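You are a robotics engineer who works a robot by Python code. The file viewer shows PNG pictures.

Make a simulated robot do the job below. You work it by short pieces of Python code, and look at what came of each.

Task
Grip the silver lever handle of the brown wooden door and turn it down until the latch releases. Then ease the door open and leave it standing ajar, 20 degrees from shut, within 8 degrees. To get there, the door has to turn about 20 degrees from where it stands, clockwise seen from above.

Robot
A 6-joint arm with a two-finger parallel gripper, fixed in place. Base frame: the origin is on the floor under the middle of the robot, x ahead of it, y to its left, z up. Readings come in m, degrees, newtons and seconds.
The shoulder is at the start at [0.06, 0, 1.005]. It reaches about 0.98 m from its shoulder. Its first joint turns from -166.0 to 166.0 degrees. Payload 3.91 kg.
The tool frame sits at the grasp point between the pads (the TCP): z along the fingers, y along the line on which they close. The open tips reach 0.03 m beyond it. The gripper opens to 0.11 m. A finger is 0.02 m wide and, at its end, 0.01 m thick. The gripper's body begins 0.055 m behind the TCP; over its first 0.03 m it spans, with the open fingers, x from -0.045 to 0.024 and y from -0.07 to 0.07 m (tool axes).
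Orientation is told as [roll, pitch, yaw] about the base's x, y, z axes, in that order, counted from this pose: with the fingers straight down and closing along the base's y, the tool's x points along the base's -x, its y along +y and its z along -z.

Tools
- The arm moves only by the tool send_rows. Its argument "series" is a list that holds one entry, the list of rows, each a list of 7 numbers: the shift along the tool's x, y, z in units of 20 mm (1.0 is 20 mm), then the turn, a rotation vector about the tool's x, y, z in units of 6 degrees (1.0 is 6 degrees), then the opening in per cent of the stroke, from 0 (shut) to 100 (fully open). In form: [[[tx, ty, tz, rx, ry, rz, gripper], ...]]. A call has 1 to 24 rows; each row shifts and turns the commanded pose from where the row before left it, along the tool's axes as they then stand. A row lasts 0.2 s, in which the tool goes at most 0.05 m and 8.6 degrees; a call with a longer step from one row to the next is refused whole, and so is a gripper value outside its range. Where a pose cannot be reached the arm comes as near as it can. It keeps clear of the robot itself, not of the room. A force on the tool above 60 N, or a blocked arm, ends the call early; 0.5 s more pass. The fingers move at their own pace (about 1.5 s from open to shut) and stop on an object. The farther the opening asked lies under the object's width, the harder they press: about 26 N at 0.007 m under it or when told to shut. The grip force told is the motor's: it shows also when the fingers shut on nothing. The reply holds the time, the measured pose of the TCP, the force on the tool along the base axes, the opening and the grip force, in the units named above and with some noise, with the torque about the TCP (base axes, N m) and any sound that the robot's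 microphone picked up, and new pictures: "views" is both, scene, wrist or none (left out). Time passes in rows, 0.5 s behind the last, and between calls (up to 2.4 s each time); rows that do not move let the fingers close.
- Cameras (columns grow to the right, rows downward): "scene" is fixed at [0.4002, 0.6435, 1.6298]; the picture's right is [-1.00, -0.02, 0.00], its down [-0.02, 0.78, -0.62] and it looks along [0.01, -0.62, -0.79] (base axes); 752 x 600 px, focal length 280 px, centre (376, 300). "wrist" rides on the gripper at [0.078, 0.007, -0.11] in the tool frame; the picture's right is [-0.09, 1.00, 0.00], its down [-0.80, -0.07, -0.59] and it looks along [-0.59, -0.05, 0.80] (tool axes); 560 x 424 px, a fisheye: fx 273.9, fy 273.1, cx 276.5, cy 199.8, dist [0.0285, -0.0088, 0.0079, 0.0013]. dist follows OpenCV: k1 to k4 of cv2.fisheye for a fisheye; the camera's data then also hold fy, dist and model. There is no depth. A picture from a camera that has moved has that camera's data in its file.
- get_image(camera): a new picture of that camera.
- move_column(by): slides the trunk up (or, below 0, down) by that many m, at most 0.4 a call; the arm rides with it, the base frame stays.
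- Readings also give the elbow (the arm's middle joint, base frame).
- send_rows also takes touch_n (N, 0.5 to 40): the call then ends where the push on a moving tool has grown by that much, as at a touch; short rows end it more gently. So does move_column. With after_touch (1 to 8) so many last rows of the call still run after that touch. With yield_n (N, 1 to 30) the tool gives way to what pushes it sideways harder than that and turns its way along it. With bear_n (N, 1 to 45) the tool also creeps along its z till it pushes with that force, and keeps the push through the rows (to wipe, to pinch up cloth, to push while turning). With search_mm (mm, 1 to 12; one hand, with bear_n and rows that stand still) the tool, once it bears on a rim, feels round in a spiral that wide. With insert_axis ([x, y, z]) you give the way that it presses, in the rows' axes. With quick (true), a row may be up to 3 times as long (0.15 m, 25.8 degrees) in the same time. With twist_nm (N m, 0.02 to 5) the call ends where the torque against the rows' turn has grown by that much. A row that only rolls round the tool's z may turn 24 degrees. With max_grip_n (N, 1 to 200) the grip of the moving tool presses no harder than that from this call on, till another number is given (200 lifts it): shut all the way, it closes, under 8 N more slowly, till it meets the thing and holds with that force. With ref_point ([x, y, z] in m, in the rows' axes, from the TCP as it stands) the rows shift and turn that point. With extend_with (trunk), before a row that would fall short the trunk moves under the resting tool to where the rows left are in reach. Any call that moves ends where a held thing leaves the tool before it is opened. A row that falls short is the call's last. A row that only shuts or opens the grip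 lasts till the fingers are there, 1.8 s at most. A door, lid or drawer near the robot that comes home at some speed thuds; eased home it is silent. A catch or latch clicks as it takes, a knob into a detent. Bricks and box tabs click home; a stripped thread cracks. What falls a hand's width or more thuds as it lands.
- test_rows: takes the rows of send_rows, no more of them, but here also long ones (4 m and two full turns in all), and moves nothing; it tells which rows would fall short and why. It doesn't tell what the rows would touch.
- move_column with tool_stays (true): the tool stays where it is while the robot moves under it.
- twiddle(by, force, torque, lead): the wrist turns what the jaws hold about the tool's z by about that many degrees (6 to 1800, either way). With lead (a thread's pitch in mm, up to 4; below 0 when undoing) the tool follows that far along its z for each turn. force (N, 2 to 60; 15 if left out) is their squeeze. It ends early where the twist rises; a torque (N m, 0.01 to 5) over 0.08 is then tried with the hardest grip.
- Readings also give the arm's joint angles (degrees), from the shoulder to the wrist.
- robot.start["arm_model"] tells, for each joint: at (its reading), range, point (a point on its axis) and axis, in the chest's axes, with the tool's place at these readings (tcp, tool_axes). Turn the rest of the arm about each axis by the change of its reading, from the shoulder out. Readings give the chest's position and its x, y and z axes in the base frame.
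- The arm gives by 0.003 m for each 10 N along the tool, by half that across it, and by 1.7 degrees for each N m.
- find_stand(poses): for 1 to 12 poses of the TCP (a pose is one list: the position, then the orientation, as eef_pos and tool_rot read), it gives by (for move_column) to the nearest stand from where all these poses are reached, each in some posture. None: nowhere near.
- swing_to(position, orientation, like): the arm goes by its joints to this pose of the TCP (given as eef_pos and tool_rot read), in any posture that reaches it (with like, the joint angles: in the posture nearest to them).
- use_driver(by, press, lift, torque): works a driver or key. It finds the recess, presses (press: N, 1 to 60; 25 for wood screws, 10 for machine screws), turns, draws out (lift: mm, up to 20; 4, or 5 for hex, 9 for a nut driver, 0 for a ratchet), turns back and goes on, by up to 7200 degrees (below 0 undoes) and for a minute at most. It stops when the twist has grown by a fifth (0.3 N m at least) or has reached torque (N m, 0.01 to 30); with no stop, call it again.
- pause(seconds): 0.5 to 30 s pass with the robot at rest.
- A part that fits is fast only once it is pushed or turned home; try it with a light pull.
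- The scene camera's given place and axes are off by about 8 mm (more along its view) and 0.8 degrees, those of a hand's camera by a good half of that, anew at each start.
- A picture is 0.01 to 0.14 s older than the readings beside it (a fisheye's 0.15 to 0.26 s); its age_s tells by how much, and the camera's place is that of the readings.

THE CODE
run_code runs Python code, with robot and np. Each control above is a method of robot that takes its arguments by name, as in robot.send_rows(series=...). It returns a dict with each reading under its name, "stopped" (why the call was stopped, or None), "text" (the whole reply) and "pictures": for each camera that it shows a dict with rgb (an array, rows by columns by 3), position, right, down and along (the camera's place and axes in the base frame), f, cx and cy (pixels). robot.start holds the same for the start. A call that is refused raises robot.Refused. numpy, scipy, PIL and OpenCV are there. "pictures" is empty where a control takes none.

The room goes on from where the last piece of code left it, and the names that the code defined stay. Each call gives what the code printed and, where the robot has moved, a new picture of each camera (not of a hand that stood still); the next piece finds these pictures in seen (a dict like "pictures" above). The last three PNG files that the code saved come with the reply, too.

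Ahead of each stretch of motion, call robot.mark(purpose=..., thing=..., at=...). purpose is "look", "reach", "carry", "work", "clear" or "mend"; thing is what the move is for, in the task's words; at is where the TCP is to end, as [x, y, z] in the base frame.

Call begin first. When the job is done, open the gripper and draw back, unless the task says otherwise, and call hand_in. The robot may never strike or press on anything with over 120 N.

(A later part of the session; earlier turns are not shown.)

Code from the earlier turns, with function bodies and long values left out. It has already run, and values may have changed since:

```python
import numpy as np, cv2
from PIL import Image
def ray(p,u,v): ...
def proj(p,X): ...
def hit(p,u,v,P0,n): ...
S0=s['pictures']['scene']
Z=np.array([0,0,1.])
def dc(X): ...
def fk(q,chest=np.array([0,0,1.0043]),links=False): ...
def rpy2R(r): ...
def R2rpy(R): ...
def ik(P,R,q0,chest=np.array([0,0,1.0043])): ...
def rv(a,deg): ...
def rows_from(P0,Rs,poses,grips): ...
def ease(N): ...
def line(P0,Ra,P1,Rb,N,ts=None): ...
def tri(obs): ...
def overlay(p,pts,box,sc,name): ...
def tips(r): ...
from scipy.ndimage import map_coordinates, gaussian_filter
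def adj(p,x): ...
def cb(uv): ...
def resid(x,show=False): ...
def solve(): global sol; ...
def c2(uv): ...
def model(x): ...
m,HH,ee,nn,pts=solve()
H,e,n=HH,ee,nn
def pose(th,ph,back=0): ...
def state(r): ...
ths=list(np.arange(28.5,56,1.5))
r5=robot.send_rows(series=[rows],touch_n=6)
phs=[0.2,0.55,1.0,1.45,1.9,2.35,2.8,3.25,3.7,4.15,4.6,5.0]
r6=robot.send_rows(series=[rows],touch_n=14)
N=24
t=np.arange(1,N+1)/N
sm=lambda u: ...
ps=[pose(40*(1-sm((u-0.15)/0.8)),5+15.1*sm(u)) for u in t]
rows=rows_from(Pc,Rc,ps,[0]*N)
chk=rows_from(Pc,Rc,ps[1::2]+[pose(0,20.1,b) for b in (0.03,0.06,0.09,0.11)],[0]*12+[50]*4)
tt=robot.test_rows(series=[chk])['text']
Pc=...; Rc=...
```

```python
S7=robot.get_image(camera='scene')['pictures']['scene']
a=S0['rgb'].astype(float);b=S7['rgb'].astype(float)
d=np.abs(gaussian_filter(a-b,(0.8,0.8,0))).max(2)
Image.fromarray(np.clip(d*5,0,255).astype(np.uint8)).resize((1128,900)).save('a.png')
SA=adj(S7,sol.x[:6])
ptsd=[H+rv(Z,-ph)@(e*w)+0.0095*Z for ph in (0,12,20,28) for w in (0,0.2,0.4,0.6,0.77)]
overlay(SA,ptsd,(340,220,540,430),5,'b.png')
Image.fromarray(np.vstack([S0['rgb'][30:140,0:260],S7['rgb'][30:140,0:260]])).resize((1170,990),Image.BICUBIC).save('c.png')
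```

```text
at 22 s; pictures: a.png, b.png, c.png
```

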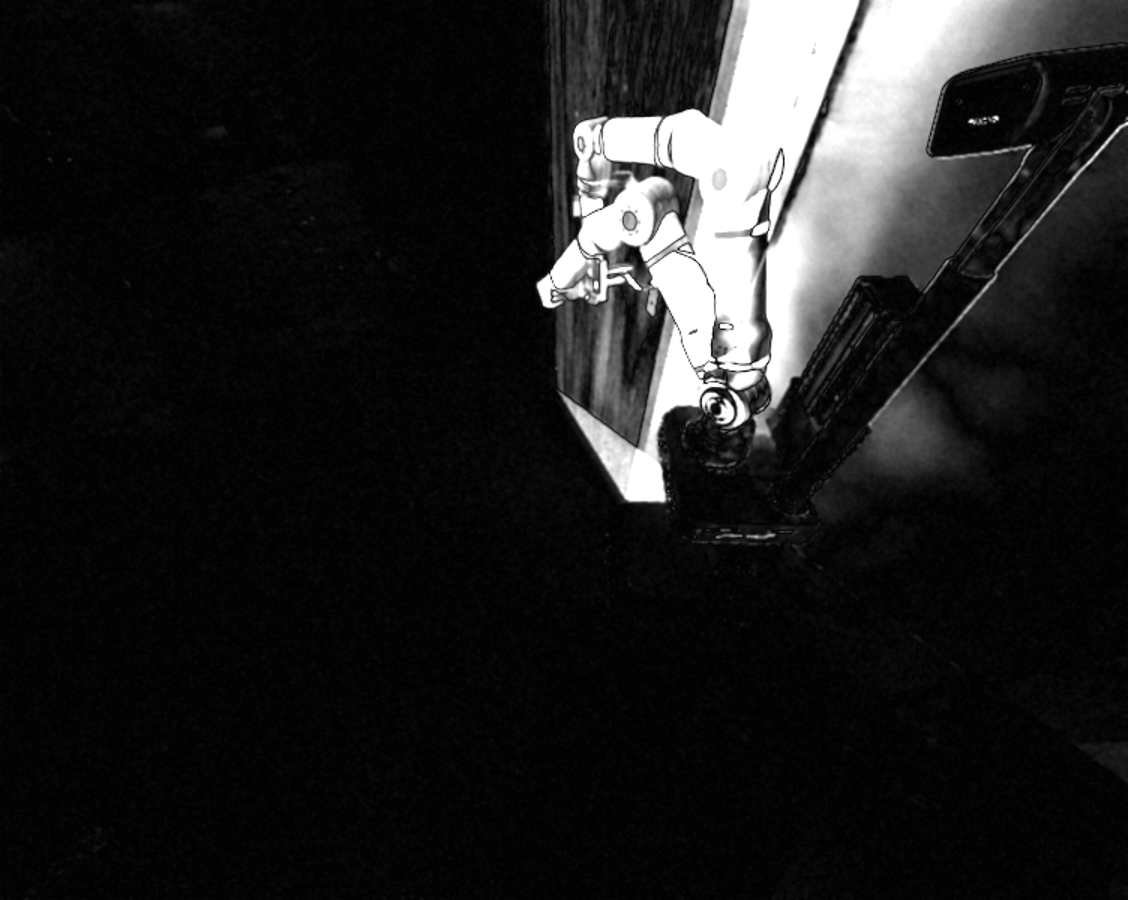

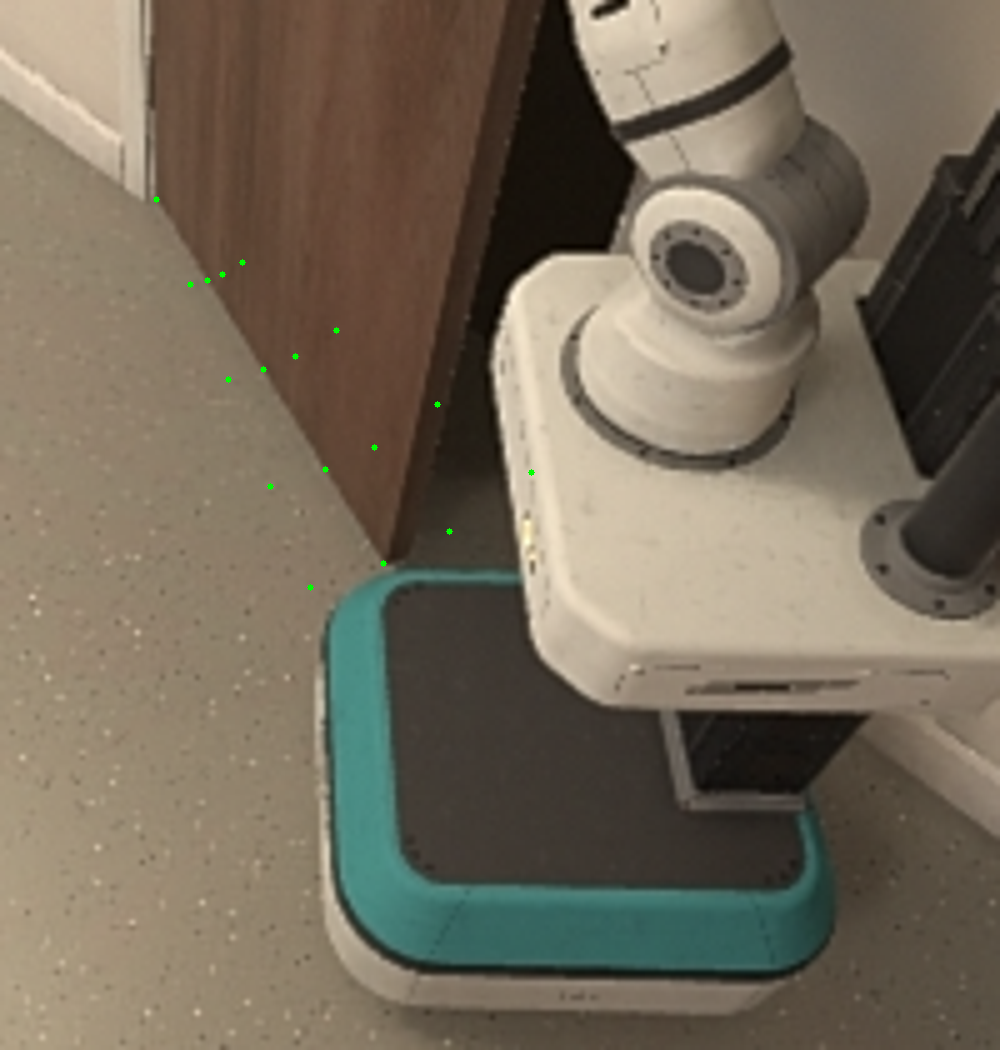

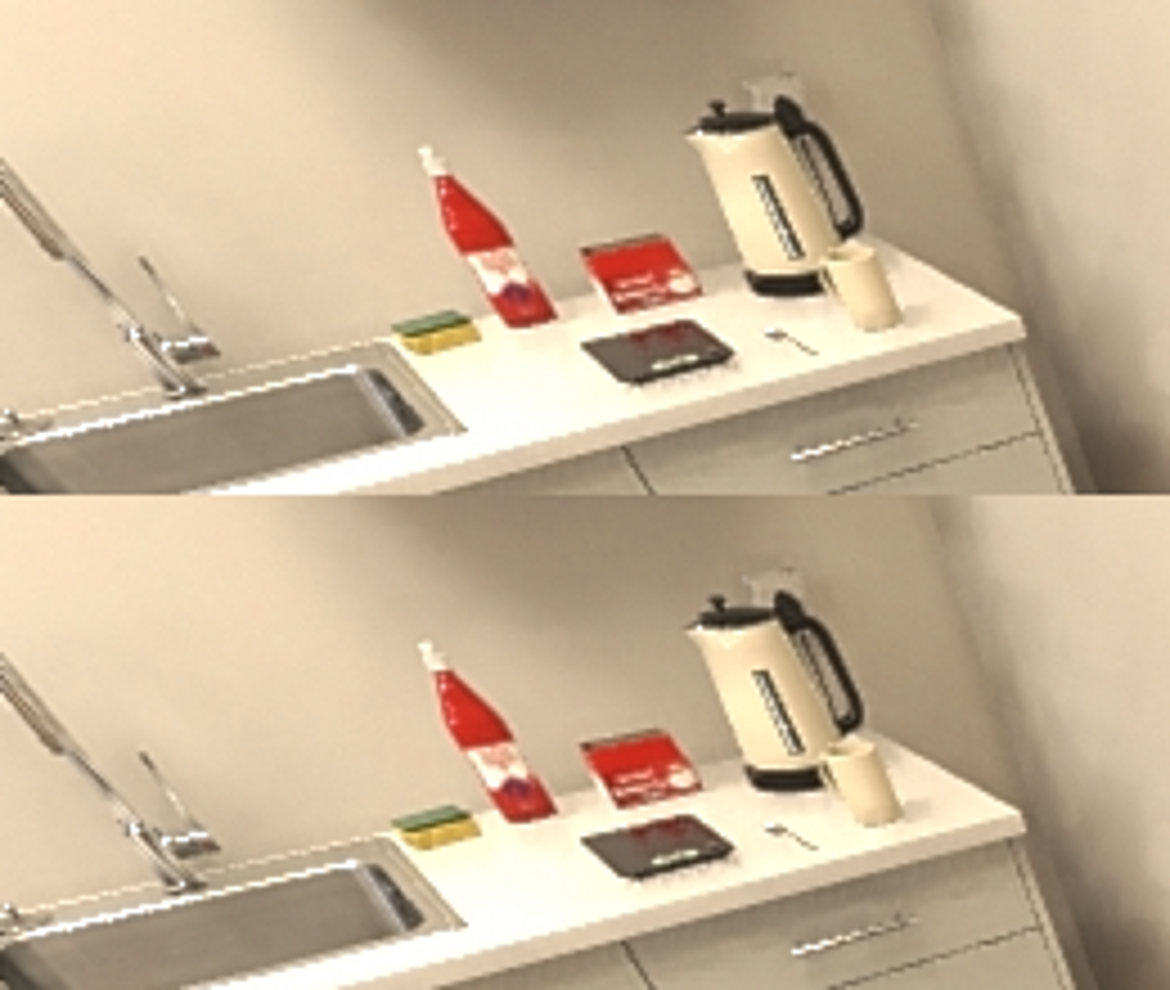

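```python
Pe,Re=pose(0,20.1,0.11)
robot.mark(purpose="clear",thing="silver lever handle",at=[float(x) for x in Pe])
N=8
rows=[[0,0,0,0,0,0,50]]+rows_from(Pc,Rc,line(Pc,Rc,Pe,Re,N),list(np.linspace(60,100,N)))
r8=robot.send_rows(series=[rows]); print(r8['text'],r8['stopped'])
S8=robot.get_image(camera='scene')['pictures']['scene']; W8=robot.get_image(camera='wrist')['pictures']['wrist']
r9=robot.pause(seconds=2); print(r9['text'])
S9=robot.get_image(camera='scene')['pictures']['scene']; W9=robot.get_image(camera='wrist')['pictures']['wrist']
overlay(adj(S9,sol.x[:6]),ptsd,(320,130,520,360),5,'a.png')
pp=[H+rv(Z,-20)@(v-H) for v in pts.values()]
Image.fromarray(np.hstack([overlay(adj(w,sol.x[6:12]),pp,(170,0,400,220),3,None) for w in (W8,W9)])).save('b.png')
```

```text
clock: 26.0
eef_pos: [0.3713, -0.4112, 1.0194]
tool_rot: [-90.2, 8.3, -64.9]
wrist_force: [0.1, 0.8, 0.7]
torque: [0.0, 0.0, -0.02]
gripper_width: 0.1098
finger_force: 0.1
joint angles: [33.1, 45.1, 0.0, 91.2, -65.9, 111.5, 42.6]
elbow: [0.3211, -0.1696, 1.2596]
joints allow a turn about the tool's z of: [130.0, -210.0]
trunk travel left (down, up): [-0.43, 0.18]
chest position: [0.0006, -0.0012, 1.0049]
chest axes: [[1.0, 0.0, -0.0003], [0.0, 1.0, 0.0], [0.0003, 0.0, 1.0]] None
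clock: 28.0
eef_pos: [0.3708, -0.4115, 1.0197]
tool_rot: [-90.2, 8.3, -64.9]
wrist_force: [0.9, 0.2, -1.7]
mean force: [-0.13, 0.04, -0.02]
torque: [0.0, 0.02, 0.0]
gripper_width: 0.1098
finger_force: 0.0
joint angles: [33.1, 45.1, 0.0, 91.3, -66.0, 111.5, 42.6]
elbow: [0.3173, -0.1671, 1.2653]
trunk travel left (down, up): [-0.43, 0.18]
chest position: [0.0005, -0.0013, 1.0049]
chest axes: [[1.0, 0.0, -0.0002], [0.0, 1.0, 0.0], [0.0002, 0.0, 1.0]]
at 28 s; pictures: scene, wrist, a.png, b.png
```

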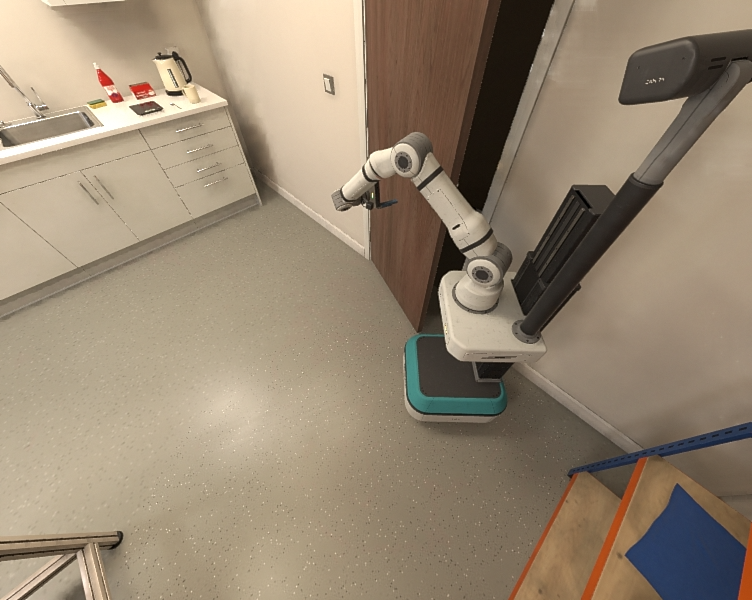

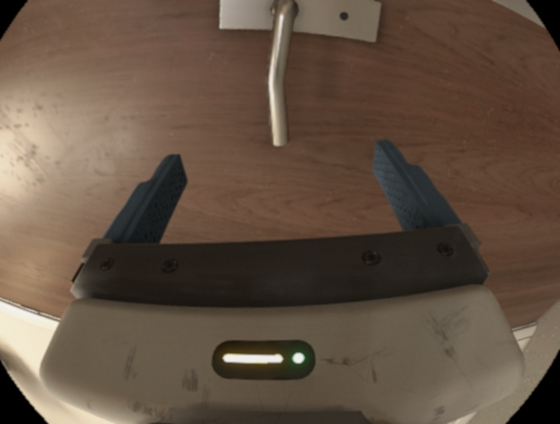

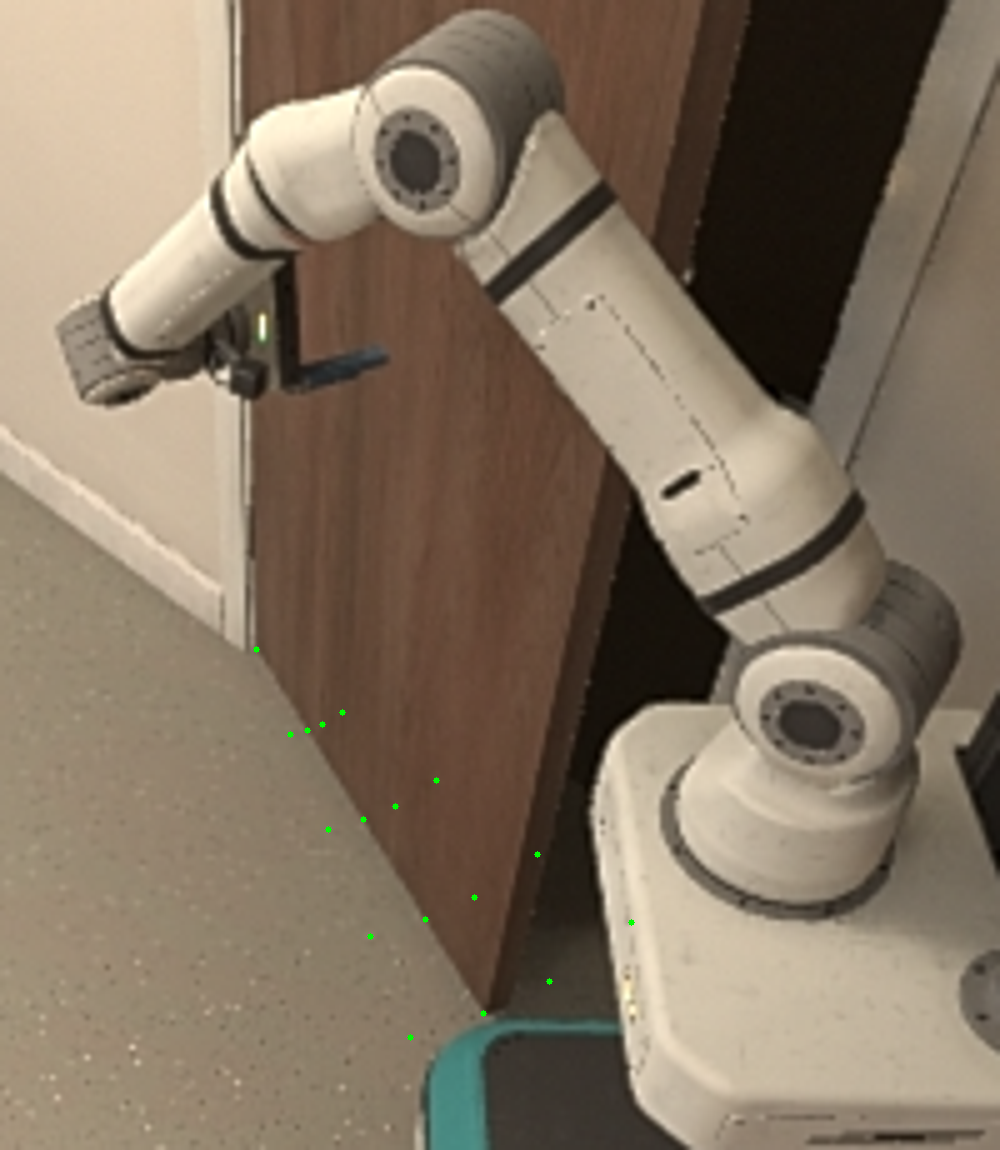

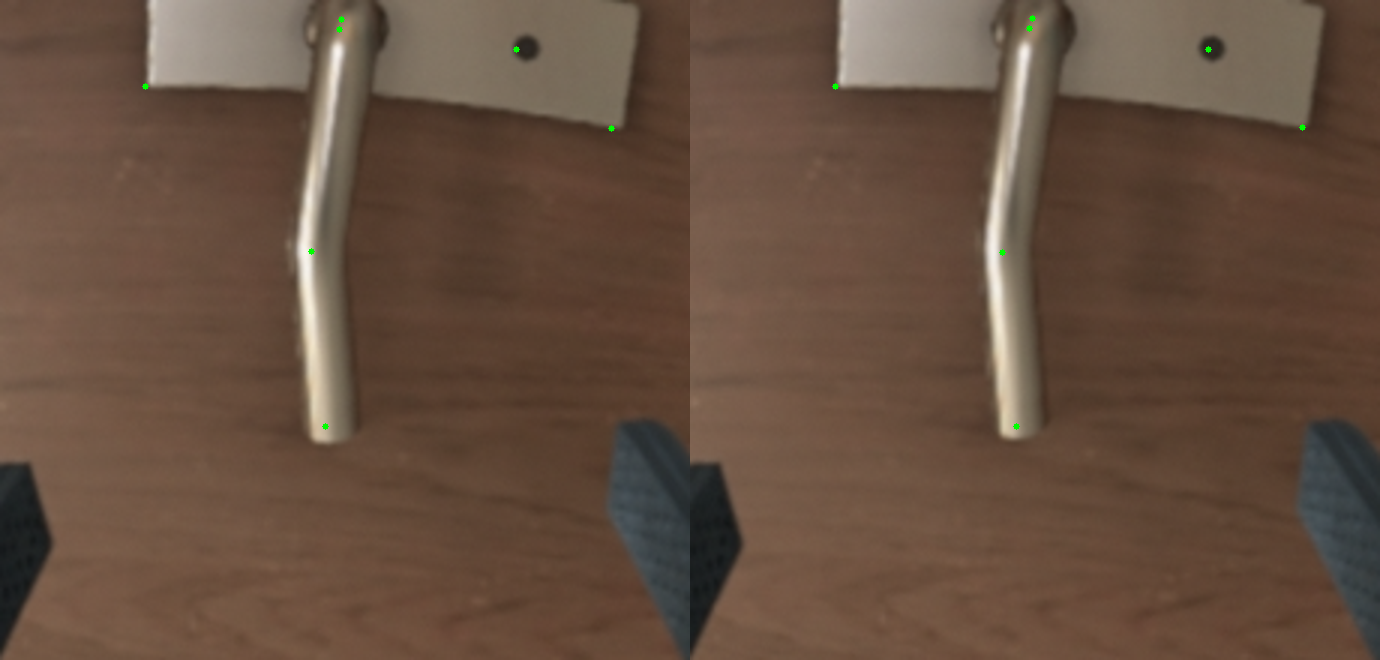

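```python
for nm,p in (('held',S7),('released',S8),('2 s later',S9)):
    g=p['rgb'].astype(float); A=adj(p,sol.x[:6]); P=[]
    for v in range(268,328,2):
        u0=int(371+(v-260)*(417.5-371)/(332-260)); row=g[v,u0-6:u0+8,1]
        lo,hi=row[-3:].mean(),row[:3].mean(); u=u0-6+np.clip((row-lo)/(hi-lo),0,1).sum()
        P.append(hit(A,u,v+.5,[0,0,.0095],Z))
    P=np.array(P); d=np.linalg.svd(P-P.mean(0))[2][0]; d*=np.sign(d[1]); q=P[-8:].mean(0)-H
    print(nm,'edge direction %.2f'%np.degrees(np.arctan2(d@n,d@e)),'from hinge %.2f'%np.degrees(np.arctan2(q@n,q@e)))
```

```text
held edge direction 19.63 from hinge 19.88
released edge direction 19.59 from hinge 19.87
2 s later edge direction 19.60 from hinge 19.87
at 28 s; pictures: none, as the robot has not moved
```

Request:
hand_in()

```text
Handed in.
```

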